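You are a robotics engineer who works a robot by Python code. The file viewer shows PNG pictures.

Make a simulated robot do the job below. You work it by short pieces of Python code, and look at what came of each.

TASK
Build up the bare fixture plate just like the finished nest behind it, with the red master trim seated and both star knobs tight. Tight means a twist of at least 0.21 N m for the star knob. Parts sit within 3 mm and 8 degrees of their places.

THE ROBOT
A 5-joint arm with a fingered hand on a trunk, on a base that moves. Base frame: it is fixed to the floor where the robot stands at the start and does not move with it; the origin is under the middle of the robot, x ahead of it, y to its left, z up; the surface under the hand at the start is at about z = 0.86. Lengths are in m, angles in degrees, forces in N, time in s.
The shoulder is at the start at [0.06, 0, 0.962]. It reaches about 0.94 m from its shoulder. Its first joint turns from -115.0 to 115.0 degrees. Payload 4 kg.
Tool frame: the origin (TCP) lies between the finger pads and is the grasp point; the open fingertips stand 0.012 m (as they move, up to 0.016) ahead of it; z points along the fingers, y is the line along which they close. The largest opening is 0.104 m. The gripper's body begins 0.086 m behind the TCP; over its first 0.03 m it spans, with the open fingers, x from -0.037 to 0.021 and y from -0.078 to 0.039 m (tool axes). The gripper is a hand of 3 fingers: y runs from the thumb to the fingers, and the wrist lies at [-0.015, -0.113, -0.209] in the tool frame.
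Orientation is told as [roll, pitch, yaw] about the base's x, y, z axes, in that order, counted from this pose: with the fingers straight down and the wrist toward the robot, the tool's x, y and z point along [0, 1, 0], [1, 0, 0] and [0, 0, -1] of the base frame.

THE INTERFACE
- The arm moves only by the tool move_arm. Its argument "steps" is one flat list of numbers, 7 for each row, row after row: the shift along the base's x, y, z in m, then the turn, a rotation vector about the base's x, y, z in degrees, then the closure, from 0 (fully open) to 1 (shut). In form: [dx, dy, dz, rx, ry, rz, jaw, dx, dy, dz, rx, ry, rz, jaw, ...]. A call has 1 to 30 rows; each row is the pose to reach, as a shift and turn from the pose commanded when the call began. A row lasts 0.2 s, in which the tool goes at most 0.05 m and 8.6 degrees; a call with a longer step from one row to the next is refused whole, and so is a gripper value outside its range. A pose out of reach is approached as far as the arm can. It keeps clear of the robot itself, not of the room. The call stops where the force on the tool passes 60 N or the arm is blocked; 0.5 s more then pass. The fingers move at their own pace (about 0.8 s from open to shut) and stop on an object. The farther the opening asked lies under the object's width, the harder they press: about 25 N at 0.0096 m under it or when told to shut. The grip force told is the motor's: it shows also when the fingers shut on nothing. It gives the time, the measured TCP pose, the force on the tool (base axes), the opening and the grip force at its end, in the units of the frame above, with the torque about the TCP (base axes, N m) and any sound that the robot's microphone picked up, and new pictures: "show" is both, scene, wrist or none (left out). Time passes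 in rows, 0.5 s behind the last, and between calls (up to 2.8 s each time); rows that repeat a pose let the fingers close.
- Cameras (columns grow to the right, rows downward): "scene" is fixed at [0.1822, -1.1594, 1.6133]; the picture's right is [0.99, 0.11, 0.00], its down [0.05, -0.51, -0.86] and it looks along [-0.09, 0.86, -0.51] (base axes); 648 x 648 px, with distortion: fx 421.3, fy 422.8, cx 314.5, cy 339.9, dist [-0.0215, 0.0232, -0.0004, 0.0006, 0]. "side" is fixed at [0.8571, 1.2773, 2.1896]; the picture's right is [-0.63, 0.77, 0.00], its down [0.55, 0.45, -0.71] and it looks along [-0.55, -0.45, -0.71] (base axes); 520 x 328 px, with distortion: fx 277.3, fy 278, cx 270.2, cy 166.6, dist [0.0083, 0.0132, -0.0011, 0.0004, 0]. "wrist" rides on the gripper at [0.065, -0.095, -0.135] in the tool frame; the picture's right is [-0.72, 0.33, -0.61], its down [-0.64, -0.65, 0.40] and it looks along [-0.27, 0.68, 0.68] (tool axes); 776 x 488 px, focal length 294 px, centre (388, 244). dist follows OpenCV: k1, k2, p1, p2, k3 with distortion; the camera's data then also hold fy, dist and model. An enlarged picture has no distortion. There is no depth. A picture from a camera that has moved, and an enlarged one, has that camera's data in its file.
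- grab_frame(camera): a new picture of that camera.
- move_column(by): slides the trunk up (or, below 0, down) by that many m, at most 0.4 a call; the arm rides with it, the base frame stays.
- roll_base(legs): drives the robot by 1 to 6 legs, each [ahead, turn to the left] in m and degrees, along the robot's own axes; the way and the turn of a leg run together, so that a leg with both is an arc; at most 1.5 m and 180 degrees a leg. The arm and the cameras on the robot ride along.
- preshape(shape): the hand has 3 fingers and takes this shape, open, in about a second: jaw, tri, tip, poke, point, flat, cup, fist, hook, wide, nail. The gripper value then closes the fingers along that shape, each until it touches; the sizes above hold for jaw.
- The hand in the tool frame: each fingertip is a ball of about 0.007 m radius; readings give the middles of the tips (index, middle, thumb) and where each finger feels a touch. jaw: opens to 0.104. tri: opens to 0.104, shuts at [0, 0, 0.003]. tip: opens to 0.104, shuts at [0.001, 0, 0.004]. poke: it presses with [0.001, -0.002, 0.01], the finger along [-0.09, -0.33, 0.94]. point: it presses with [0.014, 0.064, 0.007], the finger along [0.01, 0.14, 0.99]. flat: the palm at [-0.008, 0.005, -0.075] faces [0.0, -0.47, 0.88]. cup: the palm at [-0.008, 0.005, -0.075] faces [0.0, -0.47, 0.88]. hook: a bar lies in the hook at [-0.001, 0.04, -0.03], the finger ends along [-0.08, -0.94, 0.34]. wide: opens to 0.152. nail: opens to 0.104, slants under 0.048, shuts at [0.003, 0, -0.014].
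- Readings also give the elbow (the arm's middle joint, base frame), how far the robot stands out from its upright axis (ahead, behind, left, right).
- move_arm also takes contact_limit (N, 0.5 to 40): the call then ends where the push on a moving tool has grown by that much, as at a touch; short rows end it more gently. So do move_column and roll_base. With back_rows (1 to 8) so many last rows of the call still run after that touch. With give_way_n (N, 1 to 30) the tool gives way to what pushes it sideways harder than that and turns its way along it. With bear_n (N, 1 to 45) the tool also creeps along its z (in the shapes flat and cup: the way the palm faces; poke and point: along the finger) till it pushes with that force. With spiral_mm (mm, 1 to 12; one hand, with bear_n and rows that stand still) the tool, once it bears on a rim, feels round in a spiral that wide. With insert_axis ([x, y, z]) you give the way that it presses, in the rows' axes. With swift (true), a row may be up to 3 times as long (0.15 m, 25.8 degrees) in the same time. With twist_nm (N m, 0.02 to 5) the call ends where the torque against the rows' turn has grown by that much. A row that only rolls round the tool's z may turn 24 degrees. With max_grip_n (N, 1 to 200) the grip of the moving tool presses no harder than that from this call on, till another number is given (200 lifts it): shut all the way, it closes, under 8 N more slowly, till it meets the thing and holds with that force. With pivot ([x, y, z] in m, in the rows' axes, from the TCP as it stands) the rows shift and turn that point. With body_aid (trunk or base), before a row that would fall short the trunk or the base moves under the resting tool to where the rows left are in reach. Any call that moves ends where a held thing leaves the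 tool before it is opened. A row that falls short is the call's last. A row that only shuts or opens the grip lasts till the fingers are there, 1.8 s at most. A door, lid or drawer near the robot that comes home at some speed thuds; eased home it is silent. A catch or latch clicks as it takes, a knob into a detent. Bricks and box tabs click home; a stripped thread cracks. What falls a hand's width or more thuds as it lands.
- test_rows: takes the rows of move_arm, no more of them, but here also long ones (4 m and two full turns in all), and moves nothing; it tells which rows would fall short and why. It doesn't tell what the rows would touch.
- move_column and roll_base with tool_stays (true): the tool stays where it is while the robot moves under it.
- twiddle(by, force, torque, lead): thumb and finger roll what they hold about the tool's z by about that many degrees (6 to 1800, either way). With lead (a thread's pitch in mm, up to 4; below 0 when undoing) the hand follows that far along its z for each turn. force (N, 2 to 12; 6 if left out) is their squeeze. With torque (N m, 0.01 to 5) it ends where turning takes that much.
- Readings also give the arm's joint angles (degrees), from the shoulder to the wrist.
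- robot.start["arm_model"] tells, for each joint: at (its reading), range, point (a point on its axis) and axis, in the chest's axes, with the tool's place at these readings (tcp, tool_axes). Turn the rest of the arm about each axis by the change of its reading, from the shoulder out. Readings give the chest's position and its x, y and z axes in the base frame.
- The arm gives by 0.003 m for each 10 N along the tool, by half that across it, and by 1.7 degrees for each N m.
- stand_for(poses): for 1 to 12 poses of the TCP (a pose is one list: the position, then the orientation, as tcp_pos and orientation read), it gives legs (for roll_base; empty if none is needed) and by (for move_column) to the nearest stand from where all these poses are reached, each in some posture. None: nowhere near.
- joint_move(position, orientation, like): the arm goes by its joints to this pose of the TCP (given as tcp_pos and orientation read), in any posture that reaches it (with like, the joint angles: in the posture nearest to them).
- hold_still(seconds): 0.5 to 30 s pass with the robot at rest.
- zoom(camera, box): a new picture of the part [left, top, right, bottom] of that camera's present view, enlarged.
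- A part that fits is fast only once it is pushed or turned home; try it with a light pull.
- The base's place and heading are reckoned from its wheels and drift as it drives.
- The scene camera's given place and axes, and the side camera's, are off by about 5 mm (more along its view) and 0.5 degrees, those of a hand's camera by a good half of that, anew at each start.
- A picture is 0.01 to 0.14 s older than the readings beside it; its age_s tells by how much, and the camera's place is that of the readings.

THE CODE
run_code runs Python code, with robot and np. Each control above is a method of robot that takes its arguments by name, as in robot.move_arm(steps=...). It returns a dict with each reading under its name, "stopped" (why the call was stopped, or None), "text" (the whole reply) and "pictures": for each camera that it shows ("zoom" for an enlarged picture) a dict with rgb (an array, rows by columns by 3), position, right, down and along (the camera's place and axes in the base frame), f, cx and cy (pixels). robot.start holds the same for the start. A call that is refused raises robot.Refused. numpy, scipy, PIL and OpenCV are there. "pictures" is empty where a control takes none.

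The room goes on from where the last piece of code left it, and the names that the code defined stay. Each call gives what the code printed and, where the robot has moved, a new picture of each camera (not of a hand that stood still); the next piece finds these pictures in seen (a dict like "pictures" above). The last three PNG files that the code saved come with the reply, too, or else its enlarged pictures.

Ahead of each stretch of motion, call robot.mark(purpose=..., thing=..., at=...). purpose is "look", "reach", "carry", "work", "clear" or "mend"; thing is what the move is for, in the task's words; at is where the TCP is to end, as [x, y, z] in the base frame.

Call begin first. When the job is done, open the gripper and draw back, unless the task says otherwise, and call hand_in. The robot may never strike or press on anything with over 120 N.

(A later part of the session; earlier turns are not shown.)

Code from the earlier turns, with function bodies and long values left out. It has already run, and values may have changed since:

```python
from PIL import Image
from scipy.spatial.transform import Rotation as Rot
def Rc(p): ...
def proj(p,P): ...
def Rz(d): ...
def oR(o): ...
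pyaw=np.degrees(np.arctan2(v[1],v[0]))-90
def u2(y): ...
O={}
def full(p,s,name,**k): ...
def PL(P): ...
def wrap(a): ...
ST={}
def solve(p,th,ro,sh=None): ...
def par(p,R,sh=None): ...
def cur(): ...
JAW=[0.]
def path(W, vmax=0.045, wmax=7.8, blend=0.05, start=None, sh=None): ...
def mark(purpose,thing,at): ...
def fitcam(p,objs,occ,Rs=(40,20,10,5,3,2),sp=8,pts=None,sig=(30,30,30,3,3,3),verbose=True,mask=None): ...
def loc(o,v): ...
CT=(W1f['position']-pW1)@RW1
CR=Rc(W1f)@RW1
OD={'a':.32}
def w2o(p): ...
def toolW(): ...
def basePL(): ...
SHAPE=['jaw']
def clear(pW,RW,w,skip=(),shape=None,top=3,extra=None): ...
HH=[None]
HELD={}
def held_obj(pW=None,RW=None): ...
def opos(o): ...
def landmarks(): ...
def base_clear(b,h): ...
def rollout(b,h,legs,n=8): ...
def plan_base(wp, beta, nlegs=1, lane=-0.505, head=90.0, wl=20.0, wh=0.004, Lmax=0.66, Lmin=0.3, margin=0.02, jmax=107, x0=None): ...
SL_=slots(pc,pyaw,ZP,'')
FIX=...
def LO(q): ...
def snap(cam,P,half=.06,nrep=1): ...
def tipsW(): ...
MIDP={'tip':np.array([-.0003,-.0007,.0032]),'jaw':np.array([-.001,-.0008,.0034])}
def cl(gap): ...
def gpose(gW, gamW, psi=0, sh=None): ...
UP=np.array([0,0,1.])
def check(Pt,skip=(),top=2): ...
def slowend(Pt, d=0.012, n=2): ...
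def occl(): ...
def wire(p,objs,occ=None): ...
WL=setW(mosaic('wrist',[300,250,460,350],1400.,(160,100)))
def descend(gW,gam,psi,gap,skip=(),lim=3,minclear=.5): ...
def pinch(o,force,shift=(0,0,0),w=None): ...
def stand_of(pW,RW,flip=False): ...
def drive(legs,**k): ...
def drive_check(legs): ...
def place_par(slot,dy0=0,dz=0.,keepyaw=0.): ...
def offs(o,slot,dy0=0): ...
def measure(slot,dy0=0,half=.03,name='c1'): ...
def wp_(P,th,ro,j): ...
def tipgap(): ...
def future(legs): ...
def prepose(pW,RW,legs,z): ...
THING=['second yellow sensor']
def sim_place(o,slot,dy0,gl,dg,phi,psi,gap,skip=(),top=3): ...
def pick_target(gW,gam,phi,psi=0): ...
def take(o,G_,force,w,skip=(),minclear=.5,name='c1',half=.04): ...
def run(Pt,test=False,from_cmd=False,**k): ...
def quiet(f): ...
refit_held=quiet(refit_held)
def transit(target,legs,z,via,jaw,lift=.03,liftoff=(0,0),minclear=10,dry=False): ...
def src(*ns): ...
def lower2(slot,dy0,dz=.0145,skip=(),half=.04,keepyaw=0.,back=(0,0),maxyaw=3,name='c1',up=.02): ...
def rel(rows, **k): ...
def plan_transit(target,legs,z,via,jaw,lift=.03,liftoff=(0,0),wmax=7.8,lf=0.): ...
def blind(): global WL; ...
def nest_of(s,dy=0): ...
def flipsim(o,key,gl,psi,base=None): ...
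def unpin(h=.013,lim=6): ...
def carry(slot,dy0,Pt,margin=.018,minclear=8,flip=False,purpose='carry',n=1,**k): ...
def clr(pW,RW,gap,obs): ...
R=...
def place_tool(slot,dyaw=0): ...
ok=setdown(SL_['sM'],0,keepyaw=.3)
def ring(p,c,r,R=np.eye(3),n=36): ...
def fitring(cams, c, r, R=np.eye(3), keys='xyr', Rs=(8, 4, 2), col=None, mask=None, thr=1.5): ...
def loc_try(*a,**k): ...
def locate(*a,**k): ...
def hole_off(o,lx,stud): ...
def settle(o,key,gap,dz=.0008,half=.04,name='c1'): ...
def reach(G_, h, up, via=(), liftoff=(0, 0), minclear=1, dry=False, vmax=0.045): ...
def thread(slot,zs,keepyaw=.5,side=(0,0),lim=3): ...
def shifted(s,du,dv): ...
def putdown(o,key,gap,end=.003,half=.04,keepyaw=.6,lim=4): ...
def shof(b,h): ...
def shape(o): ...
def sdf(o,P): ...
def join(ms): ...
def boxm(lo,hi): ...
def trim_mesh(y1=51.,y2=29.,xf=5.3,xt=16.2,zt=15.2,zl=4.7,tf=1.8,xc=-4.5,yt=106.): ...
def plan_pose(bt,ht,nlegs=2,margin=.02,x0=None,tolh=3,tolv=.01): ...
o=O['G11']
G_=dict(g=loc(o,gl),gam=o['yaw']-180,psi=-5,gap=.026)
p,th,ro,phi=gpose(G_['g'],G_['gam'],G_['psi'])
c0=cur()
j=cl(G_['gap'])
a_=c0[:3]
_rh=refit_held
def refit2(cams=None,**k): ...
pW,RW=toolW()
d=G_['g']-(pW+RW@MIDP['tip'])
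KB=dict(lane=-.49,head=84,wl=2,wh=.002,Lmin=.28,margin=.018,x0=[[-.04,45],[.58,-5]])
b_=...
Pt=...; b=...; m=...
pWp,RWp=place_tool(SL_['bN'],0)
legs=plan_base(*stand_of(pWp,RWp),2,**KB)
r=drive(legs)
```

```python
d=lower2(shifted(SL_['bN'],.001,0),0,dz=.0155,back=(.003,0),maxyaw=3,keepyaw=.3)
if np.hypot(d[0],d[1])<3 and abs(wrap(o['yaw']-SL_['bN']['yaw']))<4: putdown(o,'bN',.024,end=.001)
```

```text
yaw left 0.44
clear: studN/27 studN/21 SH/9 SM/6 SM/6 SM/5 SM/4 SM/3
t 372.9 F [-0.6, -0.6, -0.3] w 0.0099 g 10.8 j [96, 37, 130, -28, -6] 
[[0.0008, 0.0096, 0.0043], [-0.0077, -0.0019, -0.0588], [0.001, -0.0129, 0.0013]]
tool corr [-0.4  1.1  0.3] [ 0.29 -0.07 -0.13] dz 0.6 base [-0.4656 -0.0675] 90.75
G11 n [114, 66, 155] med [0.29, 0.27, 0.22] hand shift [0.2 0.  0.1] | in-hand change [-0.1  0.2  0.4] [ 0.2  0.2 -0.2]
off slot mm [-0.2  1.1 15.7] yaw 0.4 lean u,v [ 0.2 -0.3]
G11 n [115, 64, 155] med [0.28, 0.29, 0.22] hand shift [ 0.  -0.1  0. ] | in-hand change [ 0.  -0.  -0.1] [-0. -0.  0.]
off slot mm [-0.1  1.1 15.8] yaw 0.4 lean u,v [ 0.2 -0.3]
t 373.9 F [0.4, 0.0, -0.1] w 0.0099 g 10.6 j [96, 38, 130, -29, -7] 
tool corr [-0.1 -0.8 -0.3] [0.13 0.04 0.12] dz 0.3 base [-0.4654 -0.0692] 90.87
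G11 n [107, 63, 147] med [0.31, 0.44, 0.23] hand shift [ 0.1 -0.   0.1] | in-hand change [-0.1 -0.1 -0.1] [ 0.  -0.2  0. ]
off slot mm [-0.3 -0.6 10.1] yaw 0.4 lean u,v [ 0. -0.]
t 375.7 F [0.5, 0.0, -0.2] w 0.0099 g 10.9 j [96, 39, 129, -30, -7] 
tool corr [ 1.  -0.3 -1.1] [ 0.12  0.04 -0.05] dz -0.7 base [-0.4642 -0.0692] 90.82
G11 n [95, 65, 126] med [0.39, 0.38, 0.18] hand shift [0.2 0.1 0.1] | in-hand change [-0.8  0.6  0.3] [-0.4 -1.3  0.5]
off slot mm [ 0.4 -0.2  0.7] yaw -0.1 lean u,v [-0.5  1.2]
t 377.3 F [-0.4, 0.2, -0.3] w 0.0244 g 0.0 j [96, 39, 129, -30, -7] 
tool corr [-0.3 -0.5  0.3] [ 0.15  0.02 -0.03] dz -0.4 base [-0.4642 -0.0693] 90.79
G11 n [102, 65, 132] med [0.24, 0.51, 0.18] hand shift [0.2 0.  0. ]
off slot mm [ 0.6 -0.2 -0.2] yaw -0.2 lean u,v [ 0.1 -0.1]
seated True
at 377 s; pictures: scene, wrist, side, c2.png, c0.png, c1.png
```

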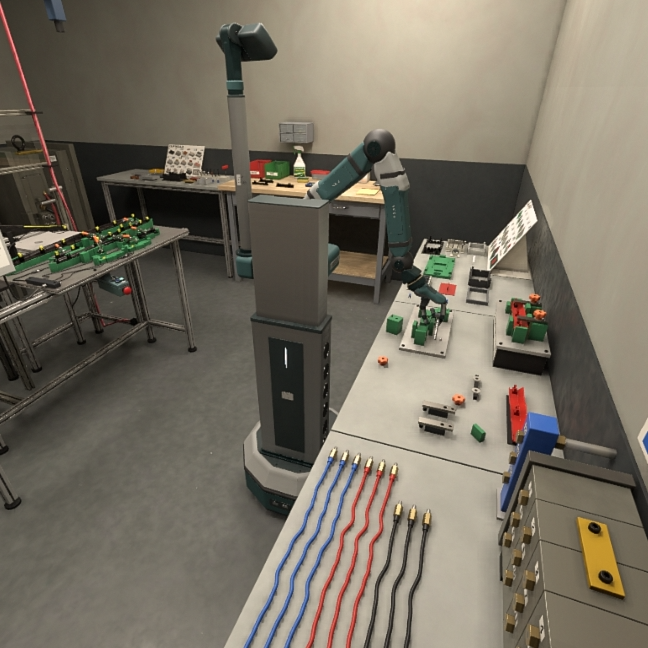

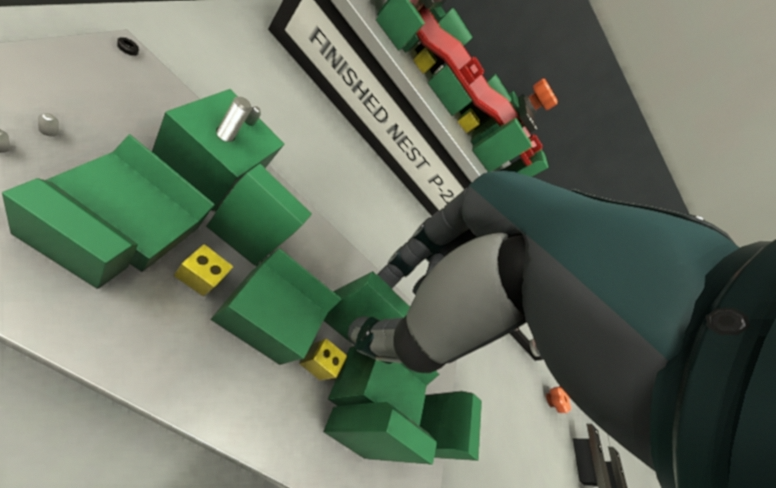

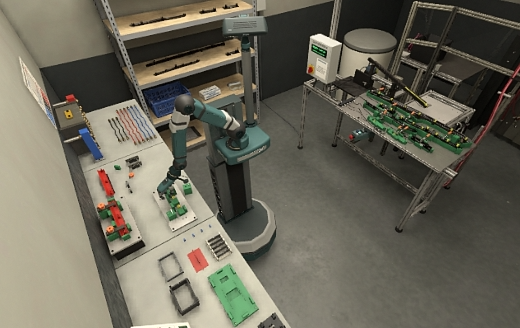

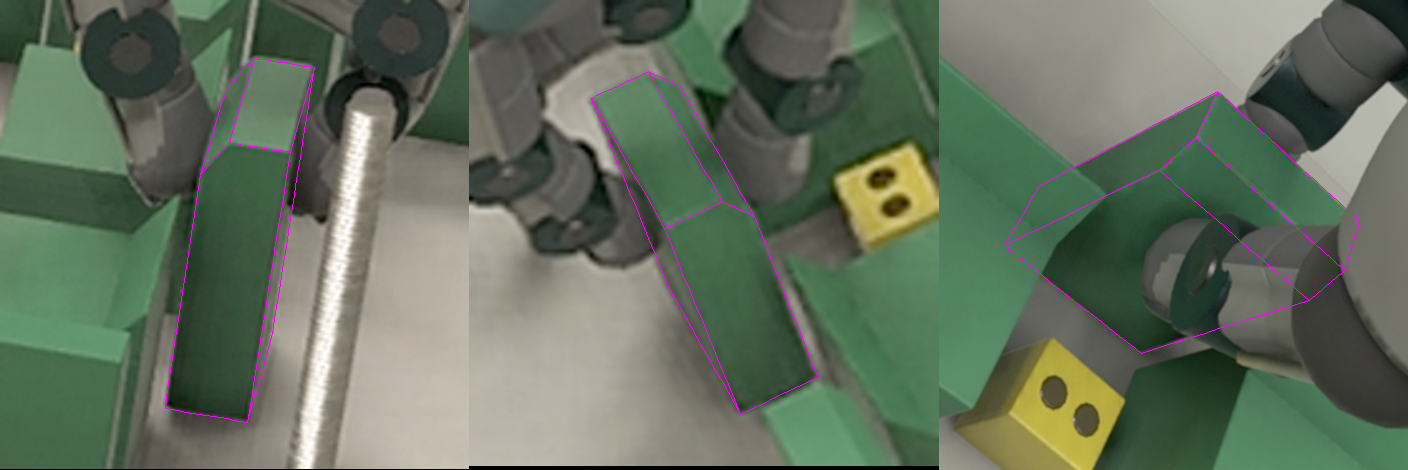

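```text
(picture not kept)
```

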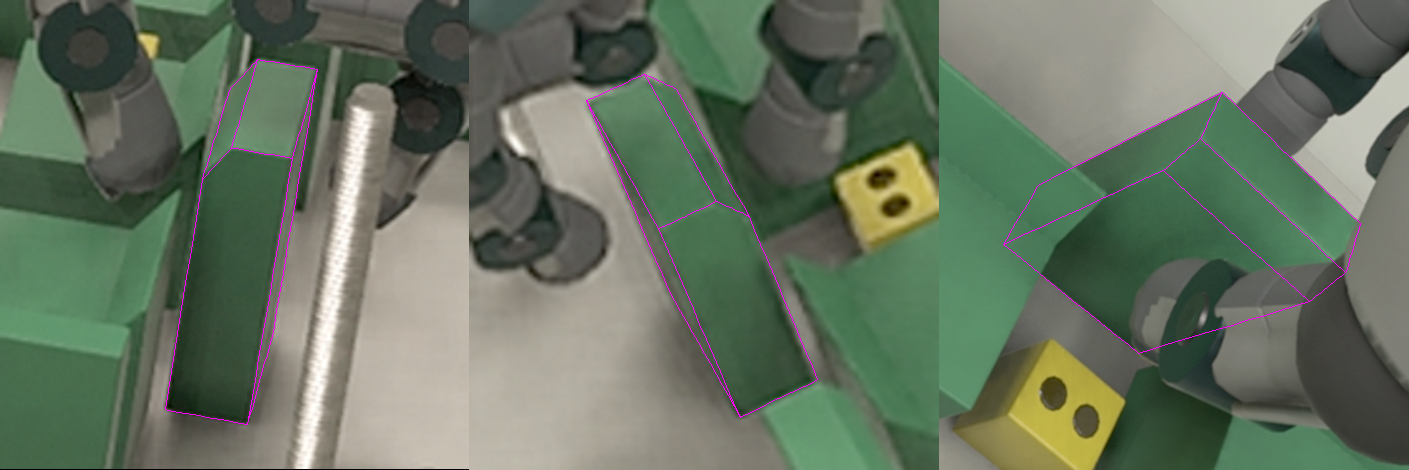

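```python
o=O['G10']; THING[0]='short end guide'; gl=np.array([-.0003,0,.020]); G_=dict(g=loc(o,gl),gam=o['yaw']-90,psi=0,gap=.046)
phi=18.5; tg=pick_target(G_['g'],G_['gam'],phi,0); print(stand_of(*tg),clear(*tg,.046,skip=('G10',)),sim_place(o,SL_['eP'],0,gl,-90,phi,0,.044))
KB=dict(lane=-.485,head=80,wl=1,wh=.001,Lmin=.28,margin=.02,Lmax=.66,jmax=106); legs=plan_base(*stand_of(*tg),1,**KB)
Pt,m,b=plan_transit(tg,legs,.125,[((.04,-.12,.145),.3)],cl(G_['gap']),lift=.07,wmax=8.4)
```

```text
(array([ 0.0517, -0.4796,  0.2168]), np.float64(-25.105000275340643)) [(12.9, 'table', 0), (30.7, 'bar1', 45), (36.2, 'bar2', 46)] [(13.6, 'pin_eP0', 0), (13.9, 'pin_eP1', 40), (13.9, 'plate', 0)]
legs [[-0.2255, -9.9]] end [-0.48  -0.294] 80.9 wrist r 0.577 clear 0.066 cost 0.23
prepose [ 0.2311 -0.167   0.125 ] 139.2 29.1 res 0.0
clear: G11/4 G11/12 studN/33 studN/38 studN/44 studN/54 studN/76 nplate/54 nplate/35 nplate/32 nest/27
11 rows
at 377 s; pictures: none, as the robot has not moved
```

```python
be=stand_of(*tg)[1]; tg2=(tg[0]-Rz(pyaw)@u2(be)*.06,tg[1])
Pt,m,b=plan_transit(tg2,legs,.125,[((.04,-.10,.145),.3)],cl(G_['gap']),lift=.07,wmax=8.4); assert m>2 and not b
mark('reach',THING[0],w2o(tg[0])); r=run(Pt); assert drive_check(legs)>15; r=drive(legs); locate(True,Rs=(24,12,6,3,2))
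p,th,ro,phi=gpose(G_['g'],G_['gam'],0); print(phi); j=cl(G_['gap'])
Pt=slowend(path([wp_(p+UP*.07,th,ro,j),wp_(p+UP*.026,th,ro,j)],vmax=.035,blend=.03)); m,b=check(Pt); assert m>6 and not b
r=run(Pt); locate(False,Rs=(20,10,5,3,2)); r=take(o,G_,13,.0337)
```

```text
prepose [ 0.1732 -0.1513  0.125 ] 139.2 29.1 res 0.0
clear: G11/4 G11/14 studN/35 studN/40 studN/42 studN/53 nplate/68 nplate/42 nplate/34
9 rows
t 380.3 F [-0.2, 1.1, -0.8] w 0.0449 g 0.2 j [106, 45, 96, -2, 29] 
drive: hand (61.8, 'nplate') base [72, 94, 132, 134, 111, 86]
t 382.4 F [0.7, 0.0, -0.1] w 0.045 g 0.0 j [106, 45, 97, -2, 29] 
    base by wheels [-0.48  -0.281] 80.6
LOCATE REJECTED [-0.3  0.3 -0.7] [-0.13 -1.16 -0.67]
20.26823926556934
clear: G10/73 G10/61 G10/41 G10/21 G10/15 G10/12
t 383.8 F [-0.2, 0.4, -0.3] w 0.045 g 0.1 j [106, 62, 77, 0, 32] 
LOCATE REJECTED [ 0.2 -0.3  2.1] [ 1.03 -0.39 -0.78]
clear: G10/8 G10/6 G10/6 G10/6
t 385.3 F [0.2, 1.2, -0.8] w 0.045 g 0.1 j [106, 65, 75, -2, 32] 
tool corr [-0.6  0.6  2.2] [-0.52 -0.15 -0.53] dz 1.8 base [-0.4881 -0.3094] 82.74
pinch off target [-0.8  0.7  2.1]
t 386.8 F [0.9, 0.4, 0.2] w 0.0281 g 13.1 j [107, 65, 75, -2, 32] 
    tips [[0.0002, 0.0217, 0.0033], [-0.0087, -0.003, -0.052], [0.0002, -0.0235, 0.0031]]
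tool corr [-0.7 -0.1 -1.8] [ 0.59 -0.59 -0.92] dz -0.0 base [-0.4857 -0.2986] 81.82
G10 n [43, 43, 144] med [0.15, 0.26, 0.16] hand shift [-0.1 -0.  -0. ] | in-hand change [ 0.9 -0.7 -1.6] [ 1.2  0.8 -0.7]
tips in part [[ -0.5 -22.7  19.2]
 [  0.7  22.4  18.8]]
at 387 s; pictures: scene, wrist, side, c0.png, c1.png
```

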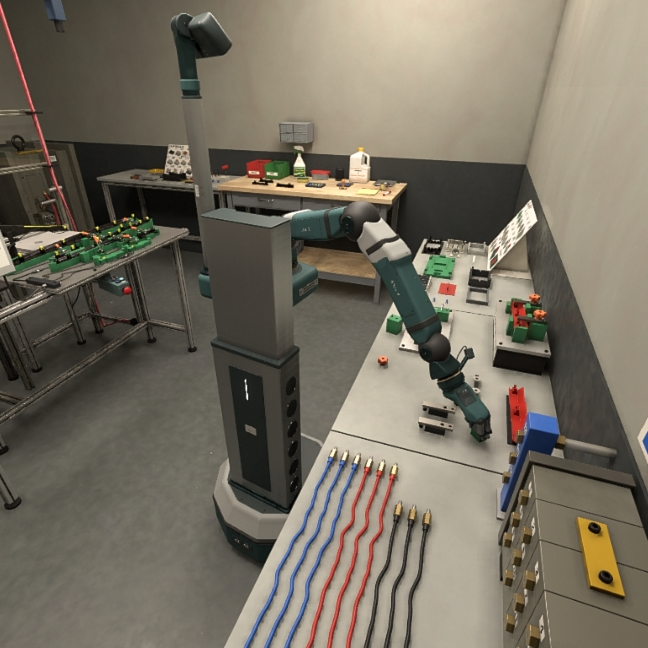

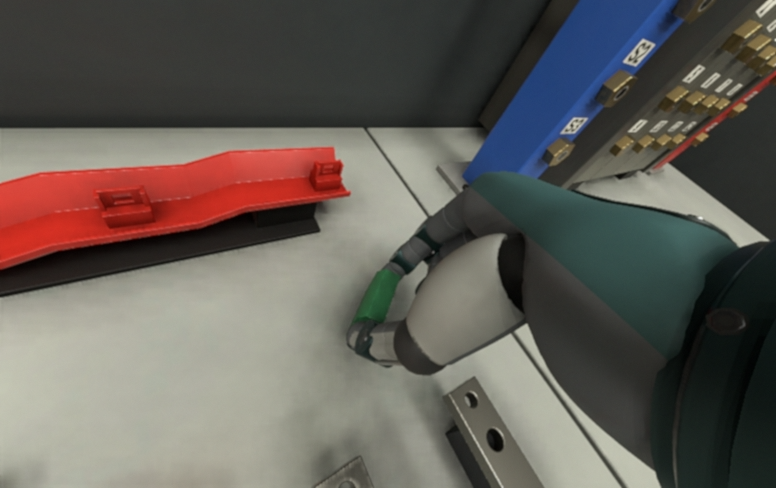

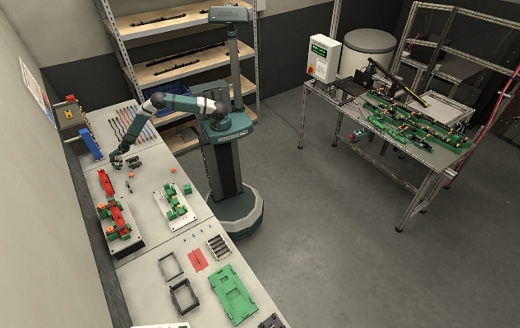

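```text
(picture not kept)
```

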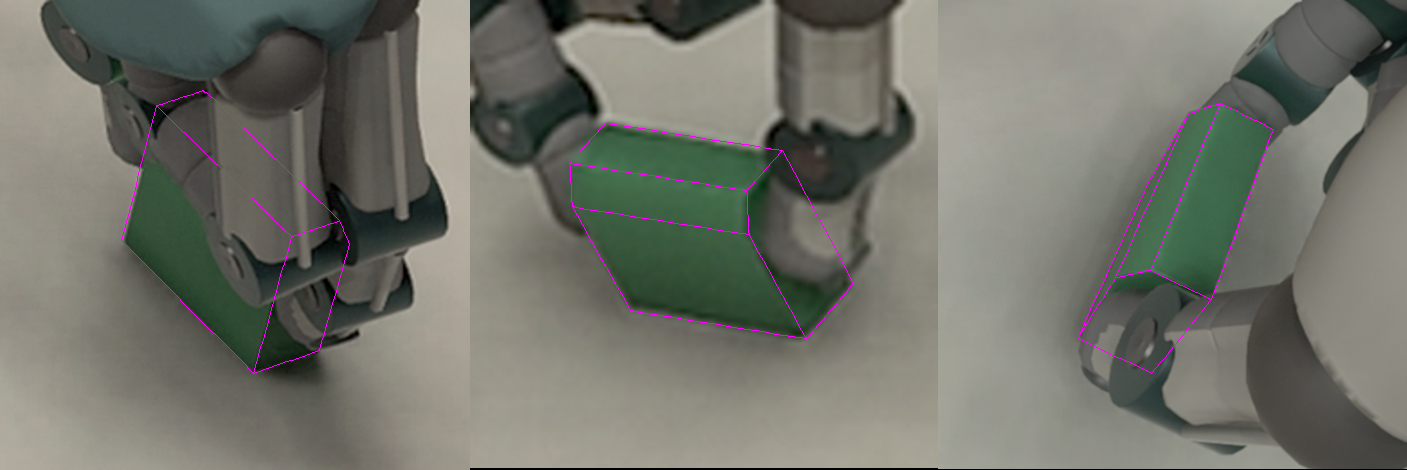

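```python
pWp,RWp=place_tool(SL_['eP'],0); print(stand_of(pWp,RWp,True))
KB=dict(lane=-.45,head=84,wl=1,wh=.001,Lmin=.28,margin=.02,Lmax=.635); legs=plan_base(*stand_of(pWp,RWp,True),1,**KB)
Pt,m,b=plan_transit((pWp,RWp),legs,.135,[((.08,-.36,.15),.45)],1,lift=.055,wmax=8.4)
p,R=future(legs)(pWp,RWp); th,ro,_=par(p,R); print(solve(p,th,ro)[1:]); assert m>2 and not b and len(Pt)<=30
carry(SL_['eP'],0,Pt,flip=True,**KB); offs(o,SL_['eP'])
```

```text
(array([0.1021, 0.209 , 0.2248]), np.float64(21.750247732199114))
legs [[0.2265, 3.69]] end [-0.461 -0.074] 85.5 wrist r 0.601 clear 0.05 cost 0.23
prepose [-0.0293 -0.1254  0.135 ] 221.8 -150.2 res 0.0
clear: table/4 table/28 bar2/51 bar1/48 bar1/46 bar1/50 bar1/56 bar1/58 bar1/63 bar1/72 K2/79 K2/85 K2/92 K2/100 K2/106 K2/112 K2/118 table/119 table/118 table/118 table/117 G7/108 G7/99 G7/90 G7/85 G7/76 G7/65 G7/56 G7/51 G7/49 G7/50 G7/50
32 rows
(array([  63.7567,   67.3429,   68.654 ,   85.8255, -150.2027]), np.float64(0.6153617251411264), np.float64(-1.4210176171029372))
Traceback (most recent call last):
  File "code183", line 4, in <module>
    p,R=future(legs)(pWp,RWp); th,ro,_=par(p,R); print(solve(p,th,ro)[1:]); assert m>2 and not b and len(Pt)<=30
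                                                                                   ^^^^^^^^^^^^^^^^^^^^^^^^^^^^^
AssertionError
at 387 s; pictures: none, as the robot has not moved
```

```python
mark('carry',THING[0],w2o(pWp)); r=rel([(0,0,z) for z in(.005,.025,.05)])
p,th,ro=prepose(pWp,RWp,legs,.135); c0=cur()
Pt=path([wp_(LO([.11,-.40,.145]),c0[3]+(th-c0[3])*.35,c0[4]+(ro-c0[4])*.35,1),wp_(p,th,ro,1)],blend=.08,wmax=8.45); m,b=check(Pt); print(len(Pt)); assert m>10 and not b and len(Pt)<=30
carry(SL_['eP'],0,Pt,flip=True,**KB); offs(o,SL_['eP'])
```

```text
t 387.9 F [-0.3, -0.3, 0.5] w 0.0281 g 13.0 j [106, 59, 79, 1, 32] 
prepose [-0.0293 -0.1254  0.135 ] 221.8 -150.2 res 0.01
clear: bar2/48 bar1/48 bar1/47 bar1/51 bar1/59 bar1/63 bar1/68 bar1/76 bar1/85 K2/89 K2/92 K2/96 K2/100 K2/104 K2/111 table/114 table/114 table/113 table/113 G7/106 G7/97 G7/88 G7/83 G7/75 G7/64 G7/55 G7/50 G7/49 G7/50 G7/50
30
t 394.7 F [0.9, -0.6, -0.9] w 0.0285 g 13.6 j [64, 56, 72, 94, -150] 
LOCATE REJECTED [3.3 2.1 0.8] [ 0.79  3.25 -1.17]
G10 n [47, 7, 144] med [0.77, 1.33, 0.26] hand shift [0.  0.  0.1] | in-hand change [ 0.1 -1.2 -1.6] [ 1.2 -1.1 -0.6]
G10 n [47, 7, 144] med [0.78, 1.29, 0.26] hand shift [0.  0.1 0.1] | in-hand change [-0.  0.  0.] [-0.  0. -0.]
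(array([0.1057, 0.2107, 0.2198]), np.float64(21.56075379230566))
legs [[0.2289, 3.7]] end [-0.46  -0.071] 85.5 wrist r 0.604 clear 0.048 cost 0.23
drive: hand (42.0, 'studN') base [112, 136, 142, 105, 71, 48]
t 396.9 F [-0.1, 0.7, 0.5] w 0.0287 g 12.8 j [64, 56, 72, 94, -150] 
    base by wheels [-0.462 -0.078] 85.3
tool corr [-0.4 -0.4  1.9] [0.08 0.35 0.01] dz 2.0 base [-0.4501 -0.0653] 84.13
G10 n [64, 32, 144] med [0.52, 1.1, 0.16] hand shift [-0.   0.2  0.1] | in-hand change [-0.8  2.2  2. ] [-1.5  0.2 -0.6]
yaw left -0.7110295904239772 [(9.8, 'pin_eP0', 0), (10.7, 'pin_eP1', 41), (13.4, 'plate', 41)]
off slot mm [ 14.8  -1.9 101.8] yaw -0.7 lean u,v [ 0.7 -0.9]
at 397 s; pictures: scene, wrist, side, c0.png
```

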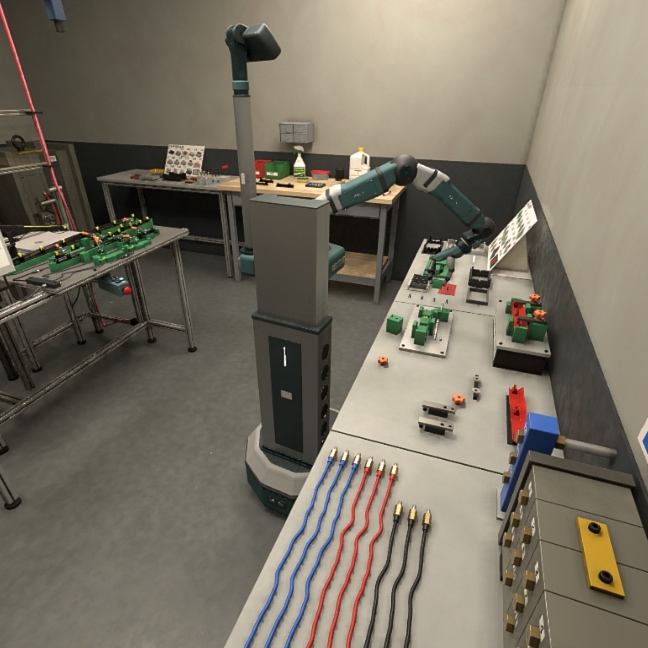

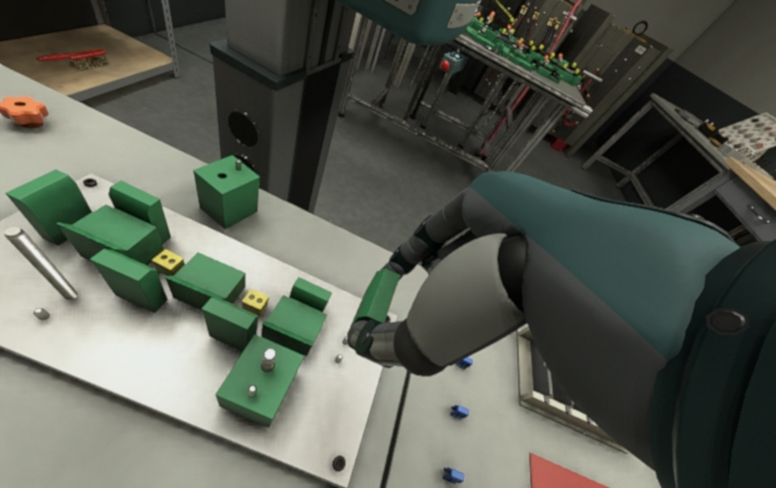

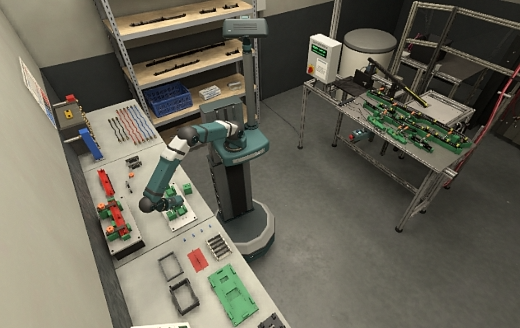

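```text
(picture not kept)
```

```python
refit_held(name=None); d=lower2(SL_['eP'],0,dz=.0165,back=(0,.003),maxyaw=3,keepyaw=.3,half=.035)
```

```text
G10 n [95, 30, 140] med [0.46, 0.16, 0.12] hand shift [ 0.3 -0.1 -0.3] | in-hand change [-0.3  0.5  0.7] [-0.2  0.1 -0.1]
yaw left -0.66
clear: studP/50 CL/43 CL/31 SL/24 pin_eP1/22 pin_eP1/17 pin_eP0/14 pin_eP0/12
t 399.4 F [-0.2, 0.3, -0.8] w 0.0287 g 13.1 j [63, 63, 74, 84, -149] 
[[0.0002, 0.0217, 0.0033], [-0.0084, -0.0022, -0.0594], [0.0003, -0.0231, 0.0035]]
tool corr [-0.9  1.5  0.3] [0.15 0.51 0.15] dz 2.2 base [-0.4502 -0.0644] 84.29
G10 n [91, 27, 148] med [0.37, 0.54, 0.12] hand shift [-0.  -0.2  0. ] | in-hand change [ 0.1  0.  -0.1] [-0.3 -0.   0.1]
off slot mm [-0.7  1.2 17.2] yaw -0.6 lean u,v [ 0.3 -0.2]
G10 n [98, 27, 148] med [0.29, 0.48, 0.12] hand shift [-0.  -0.1 -0. ] | in-hand change [-0. -0. -0.] [ 0. -0.  0.]
off slot mm [-0.7  1.1 17.2] yaw -0.6 lean u,v [ 0.3 -0.2]
at 399 s; pictures: scene, wrist, side, c0.png, c1.png
```

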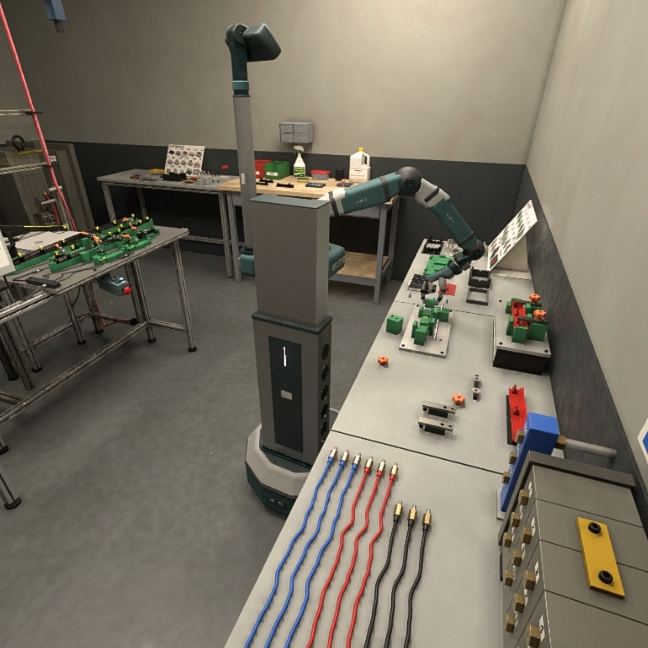

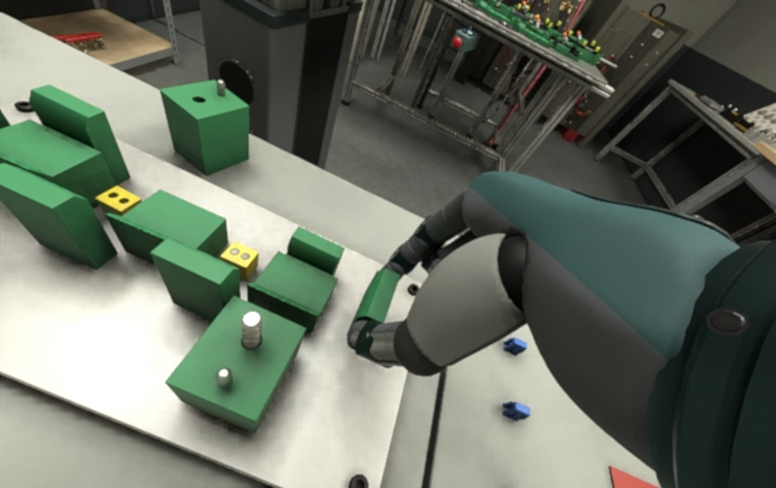

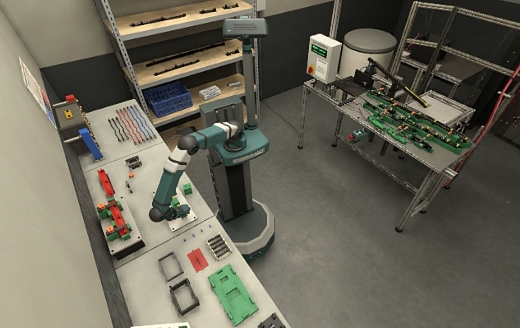

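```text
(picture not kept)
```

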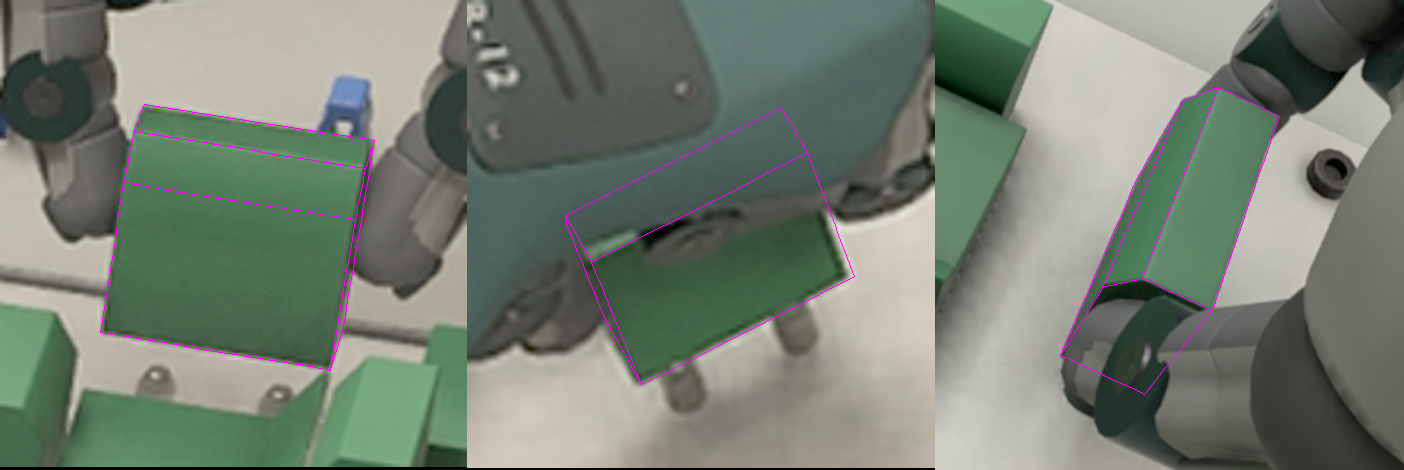

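```python
ok=putdown(o,'eP',.044,end=.001,half=.035)
if ok:
    o=O['CH']; THING[0]='tall clamp block'; gl=np.array([0,0,.046]); G_=dict(g=loc(o,gl),gam=o['yaw'],psi=3,gap=.058)
    p,th,ro,phi=gpose(G_['g'],G_['gam'],G_['psi']); print(phi,solve(p,th,ro)[1:],clear(*pick_target(G_['g'],G_['gam'],phi,3),.058,skip=('CH',)))
    print([clr(*pick_target(opos(SL_['cN'])+gl+UP*dz,SL_['cN']['yaw'],phi,3),.050,[FIX['studN'],O['G11'],O['SH'],O['G7'],O['G3']]) for dz in(0,.003,.006)])
```

```text
t 400.5 F [-0.4, 0.8, 0.4] w 0.0289 g 13.0 j [63, 64, 73, 84, -149] 
tool corr [ 0.5  0.3 -0.6] [ 0.03  0.29 -0.1 ] dz 1.5 base [-0.45   -0.0637] 84.2
G10 n [86, 26, 164] med [0.38, 0.97, 0.12] hand shift [-0.1 -0.2  0. ] | in-hand change [ 1.  -0.5  0. ] [-0.   0.7  2.3]
off slot mm [ 1.3 -1.   9.9] yaw -3.1 lean u,v [-0.7  0.4]
Traceback (most recent call last):
  File "code186", line 1, in <module>
    ok=putdown(o,'eP',.044,end=.001,half=.035)
  File "code158", line 3, in putdown
    r=thread(s,[z0-.001,z0*.5+.005,.0108,.0102],keepyaw); d=measure(s,0,half,None); assert np.hypot(d[0],d[1])<1.6
                                                                                           ^^^^^^^^^^^^^^^^^^^^^^^
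AssertionError
at 401 s; pictures: scene, wrist, side, c0.png
```

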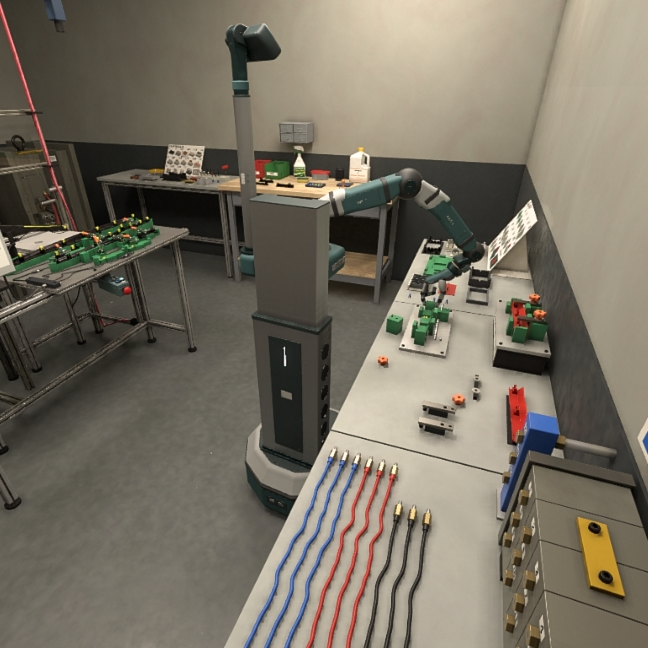

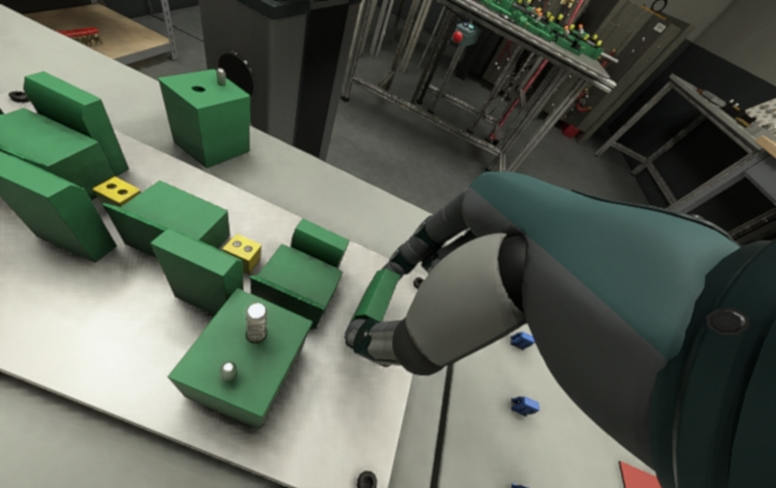

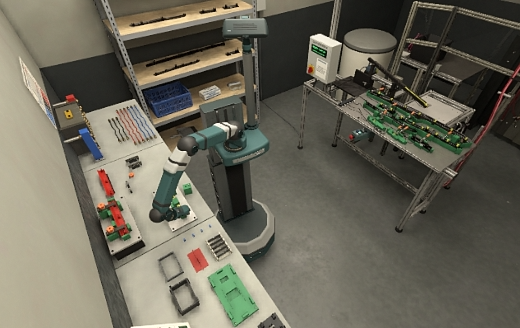

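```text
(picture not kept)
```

```python
refit_held(name=None,half=.035); d=offs(o,SL_['eP']); du,dv=-d[0]*.85e-3,-d[1]*.85e-3
r=rel([(du,dv,-z) for z in(0,.001,.0024,.0038,.0052,.0066,.008,.009)],contact_limit=4); d=measure(SL_['eP'],0,.035,'c2')
ok=False
if d[2]<6.9 and np.hypot(d[0],d[1])<1.2: ok=settle(o,'eP',.044,half=.035); print(ok)
if ok:
    o=O['CH']; THING[0]='tall clamp block'; gl=np.array([0,0,.046]); G_=dict(g=loc(o,gl),gam=o['yaw'],psi=3,gap=.058)
    p,th,ro,phi=gpose(G_['g'],G_['gam'],G_['psi']); print(phi,solve(p,th,ro)[1:],clear(*pick_target(G_['g'],G_['gam'],phi,3),.058,skip=('CH',)))
    print([clr(*pick_target(opos(SL_['cN'])+gl+UP*dz,SL_['cN']['yaw'],phi,3),.050,[FIX['studN'],O['G11'],O['SH'],O['G7'],O['G3']]) for dz in(0,.003,.006)])
```

```text
G10 n [87, 25, 164] med [0.4, 0.74, 0.12] hand shift [-0.1 -0.2  0. ] | in-hand change [ 0.  -0.1 -0.1] [ 0. -0.  0.]
off slot mm [ 1.3 -1.2 10. ] yaw -3.1 lean u,v [-0.8  0.4]
t 402.4 F [0.2, -1.1, 0.5] w 0.029 g 13.0 j [63, 65, 73, 83, -148] 
tool corr [-1.4  0.3 -2.1] [0.19 0.3  0.21] dz -0.5 base [-0.4507 -0.0654] 84.4
G10 n [60, 27, 149] med [0.56, 0.25, 0.11] hand shift [-0.2 -0.1  0.1] | in-hand change [ 0.1 -0.3 -0.2] [-0.   0.9 -1.5]
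off slot mm [0.2 0.6 1.5] yaw -1.6 lean u,v [-0.4  1.5]
t 403.9 F [0.1, 0.2, -0.2] w 0.0439 g 0.1 j [63, 65, 73, 83, -148] 
tool corr [-0.9  1.4  1.2] [ 0.03  0.39 -0.02] dz 0.8 base [-0.452  -0.0638] 84.38
G10 n [70, 31, 183] med [0.68, 0.23, 0.12] hand shift [-0.1 -0.1  0. ]
off slot mm [0.2 0.6 0.2] yaw -1.1 lean u,v [0.2 0.1]
True
9.033093429628234 (array([  88.218 ,   45.3945,  111.0347,   58.5668, -164.1353]), np.float64(0.45473311686376106), np.float64(-22.34802687343411)) [(21.4, 'G3', 45), (30.3, 'plate', 40), (36.9, 'table', 0)]
[(-1.1300210672683195, 'SH'), (1.6527346003038121, 'SH'), (4.542055295285588, 'SH')]
at 404 s; pictures: scene, wrist, side, c2.png, c0.png, c1.png
```

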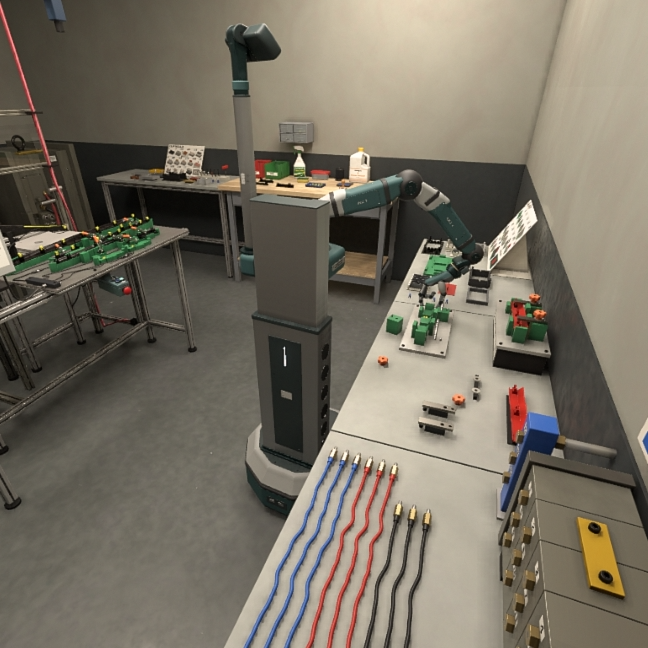

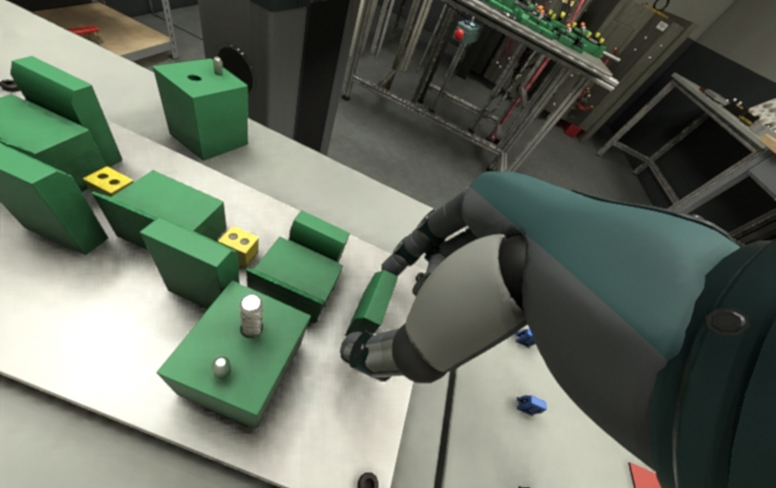

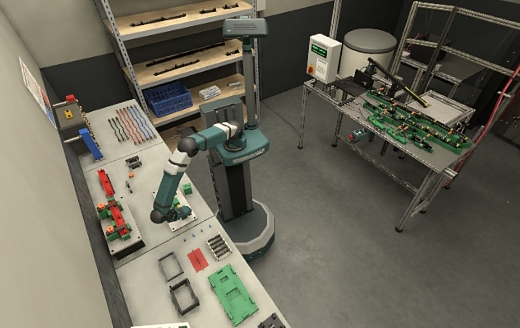

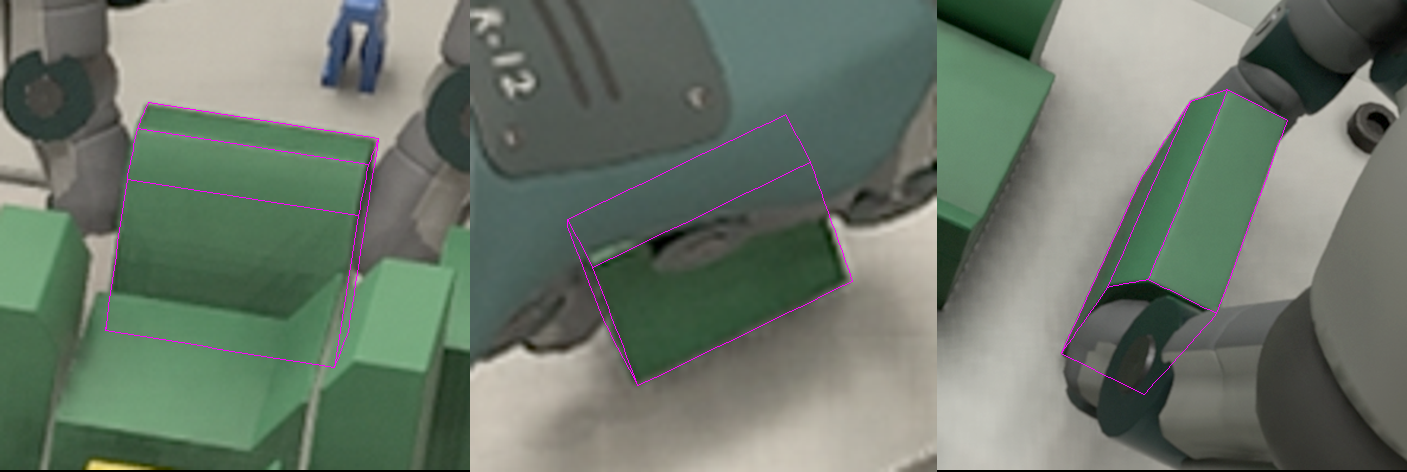

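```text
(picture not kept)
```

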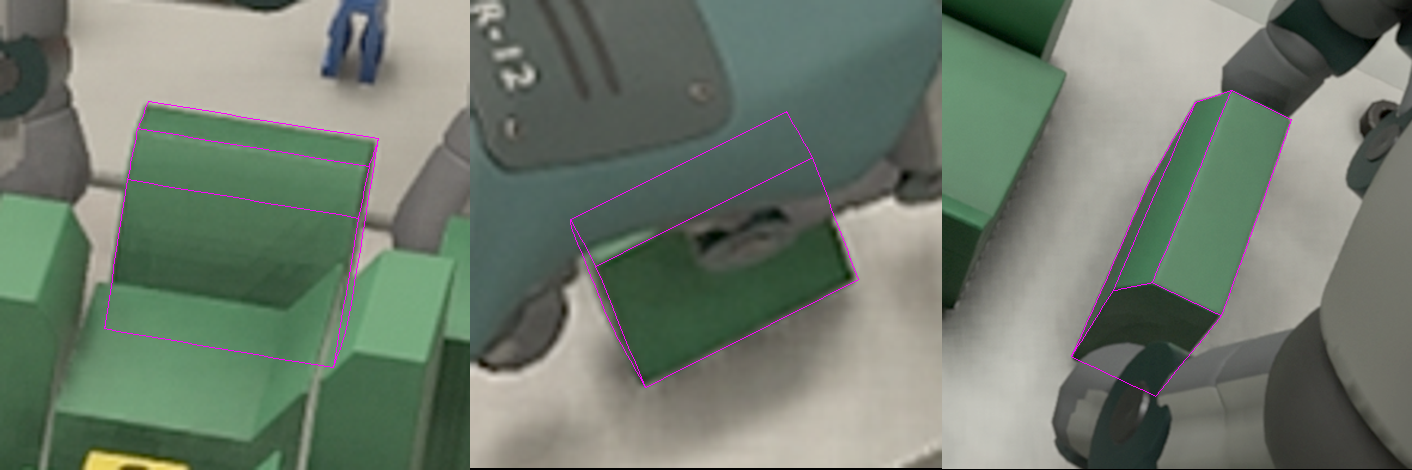

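```python
def fine(lm=None,Rs=(20,10,5,3,2),sig=(4,4,1.5,.02,.02,.02),name=None):
    # position-only fit on nearby things, for views with few landmarks
    global WL
    m=blind(); pW,RW=toolW(); W_=fitcam(m,lm or landmarks(),occl(),Rs=Rs,sig=sig,verbose=False); Rw=Rc(W_).T@CR; pw=W_['position']-Rw@CT
    rv=np.degrees(Rot.from_matrix(Rw@RW.T).as_rotvec()); Ps,mm,nn=W_['edges']; e=abs(((proj(W_,Ps)-mm)*nn).sum(1))
    print('fine',((pw-pW)@Rz(pyaw)*1e3).round(1),rv.round(2),'n',len(Ps),'inl %.2f'%np.mean(e<1.5)); WL=W_; OD['t']=OD['t']+pw-pW; HH[0]=(pw,Rw,HH[0][2])
    Image.new('RGB',(8,8)).save('c0.png')
    if name: full(WL,.5,name,lines=wire(WL,lm or landmarks(),occl()),tick=0,gamma=.7)
def reach(G_,h,up,via=(),liftoff=(0,0),minclear=1,dry=False,vmax=.045,loc_=None):
    p,th,ro,phi=gpose(G_['g'],G_['gam'],G_['psi']); c0=cur(); j=cl(G_['gap']); s0=np.r_[c0[:3]+UP*.004,c0[3:],JAW[0]]; print('lean',round(phi,1))
    W=[wp_(c0[:3]+UP*up+Rz(pyaw-OD['a'])@[*liftoff,0],*c0[3:],JAW[0])]+[wp_(LO(q),c0[3]+(th-c0[3])*s,c0[4]+(ro-c0[4])*s,JAW[0]+(j-JAW[0])*s) for q,s in via]+[wp_(p+UP*(h+.05),th,ro,j),wp_(p+UP*h,th,ro,j)]
    Pt=np.r_[[s0],slowend(path(W,vmax=vmax,blend=.04,start=s0))]; m,b=check(Pt); assert m>minclear and not b
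    if dry: return
    mark('reach',THING[0],p); r=run(Pt); assert not r['stopped']
    if loc_: loc_()
    else: locate(False,Rs=(16,8,4,2))
def take2(o,G_,force,w,lm=None,half=.04,minclear=.5,skip=()):
    r=descend(G_['g'],G_['gam'],G_['psi'],G_['gap'],skip,minclear=minclear); assert not r['stopped']
    fine(lm,Rs=(10,5,3,2)); pW,RW=toolW(); d=G_['g']-(pW+RW@MIDP[SHAPE[0]]); print('pinch off target',(d@RW*1e3).round(1)); assert np.linalg.norm(d)<.004
    d[2]*=.7; r=pinch(o,force,Rz(-OD['a'])@d,w); HELD['w']=tipgap()-.002; print('gap',round(tipgap(),4)); assert abs(tipgap()-w)<.005 and r['grasp_force']>3
    blind(); refit_held(half=half,name='c1'); print('tips in part',((tipsW()-opos(o))@oR(o)*1e3).round(1)[[0,2]]); return r
reach(G_,.03,.07,via=[((-.06,.05,.135),.5)],loc_=lambda:fine(name='c2')); r=take2(o,G_,15,.044)
pWp,RWp=place_tool(SL_['cN'],0); print(stand_of(pWp,RWp)); KB=dict(lane=-.46,head=88,wl=2,wh=.002,Lmin=.28,margin=.02); legs=plan_base(*stand_of(pWp,RWp),1,**KB)
Pt,m,b=plan_transit((pWp,RWp),legs,.165,[((-.085,0,.17),.4)],1,lift=.07,wmax=8.45,lf=.05)
```

```text
lean 9.0
clear: G10/4 G10/13 studP/41 studP/48 G1/63 G1/76 CH/68 CH/56 CH/28 CH/21 CH/18
t 406.5 F [0.8, -0.5, -0.2] w 0.0565 g 0.0 j [88, 41, 112, 62, -164] 
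fine [-1.5 -0.7 -1. ] [0.31 0.86 0.04] n 605 inl 0.81
clear: CH/11 CH/7 CH/6 CH/6
t 408.0 F [-0.1, -0.1, 0.5] w 0.0565 g 0.1 j [88, 46, 111, 59, -164] 
fine [-0.2  0.9  0.1] [0.22 0.74 0.12] n 577 inl 0.79
pinch off target [ 0.6 -0.6  0.2]
t 409.7 F [-0.1, -0.4, 0.0] w 0.0374 g 14.7 j [88, 46, 111, 59, -164] 
    tips [[-0.001, 0.0243, 0.0044], [-0.0089, -0.0043, -0.0531], [-0.0009, -0.0279, 0.0029]]
gap 0.0407
CH n [150, 75, 179] med [0.32, 0.21, 0.21] hand shift [0.1 0.3 0.1] | in-hand change [-0.8 -0.2  0.2] [ 0.4 -0.1  0.8]
tips in part [[ 25.    0.6  44. ]
 [-27.1  -0.2  47.7]]
(array([-0.0666, -0.1291,  0.2701]), np.float64(13.436143425898308))
legs [[-0.2215, 4.03]] end [-0.468 -0.285] 88.4 wrist r 0.411 clear 0.055 cost 0.22
prepose [0.0649 0.1058 0.165 ] 144.3 16.0 res -0.0
clear: table/4 plate/20 G3/39 G3/37 G3/39 G3/45 G3/53 G3/62 G3/71 G3/78 G11/81 G1/73 G1/67 G1/62 G1/59 G1/57 G1/50 studP/47 studP/39 studP/37 studP/40 studP/47 studP/45 studP/43 studP/43
25 rows
at 410 s; pictures: scene, wrist, side, c2.png, c0.png, c1.png
```

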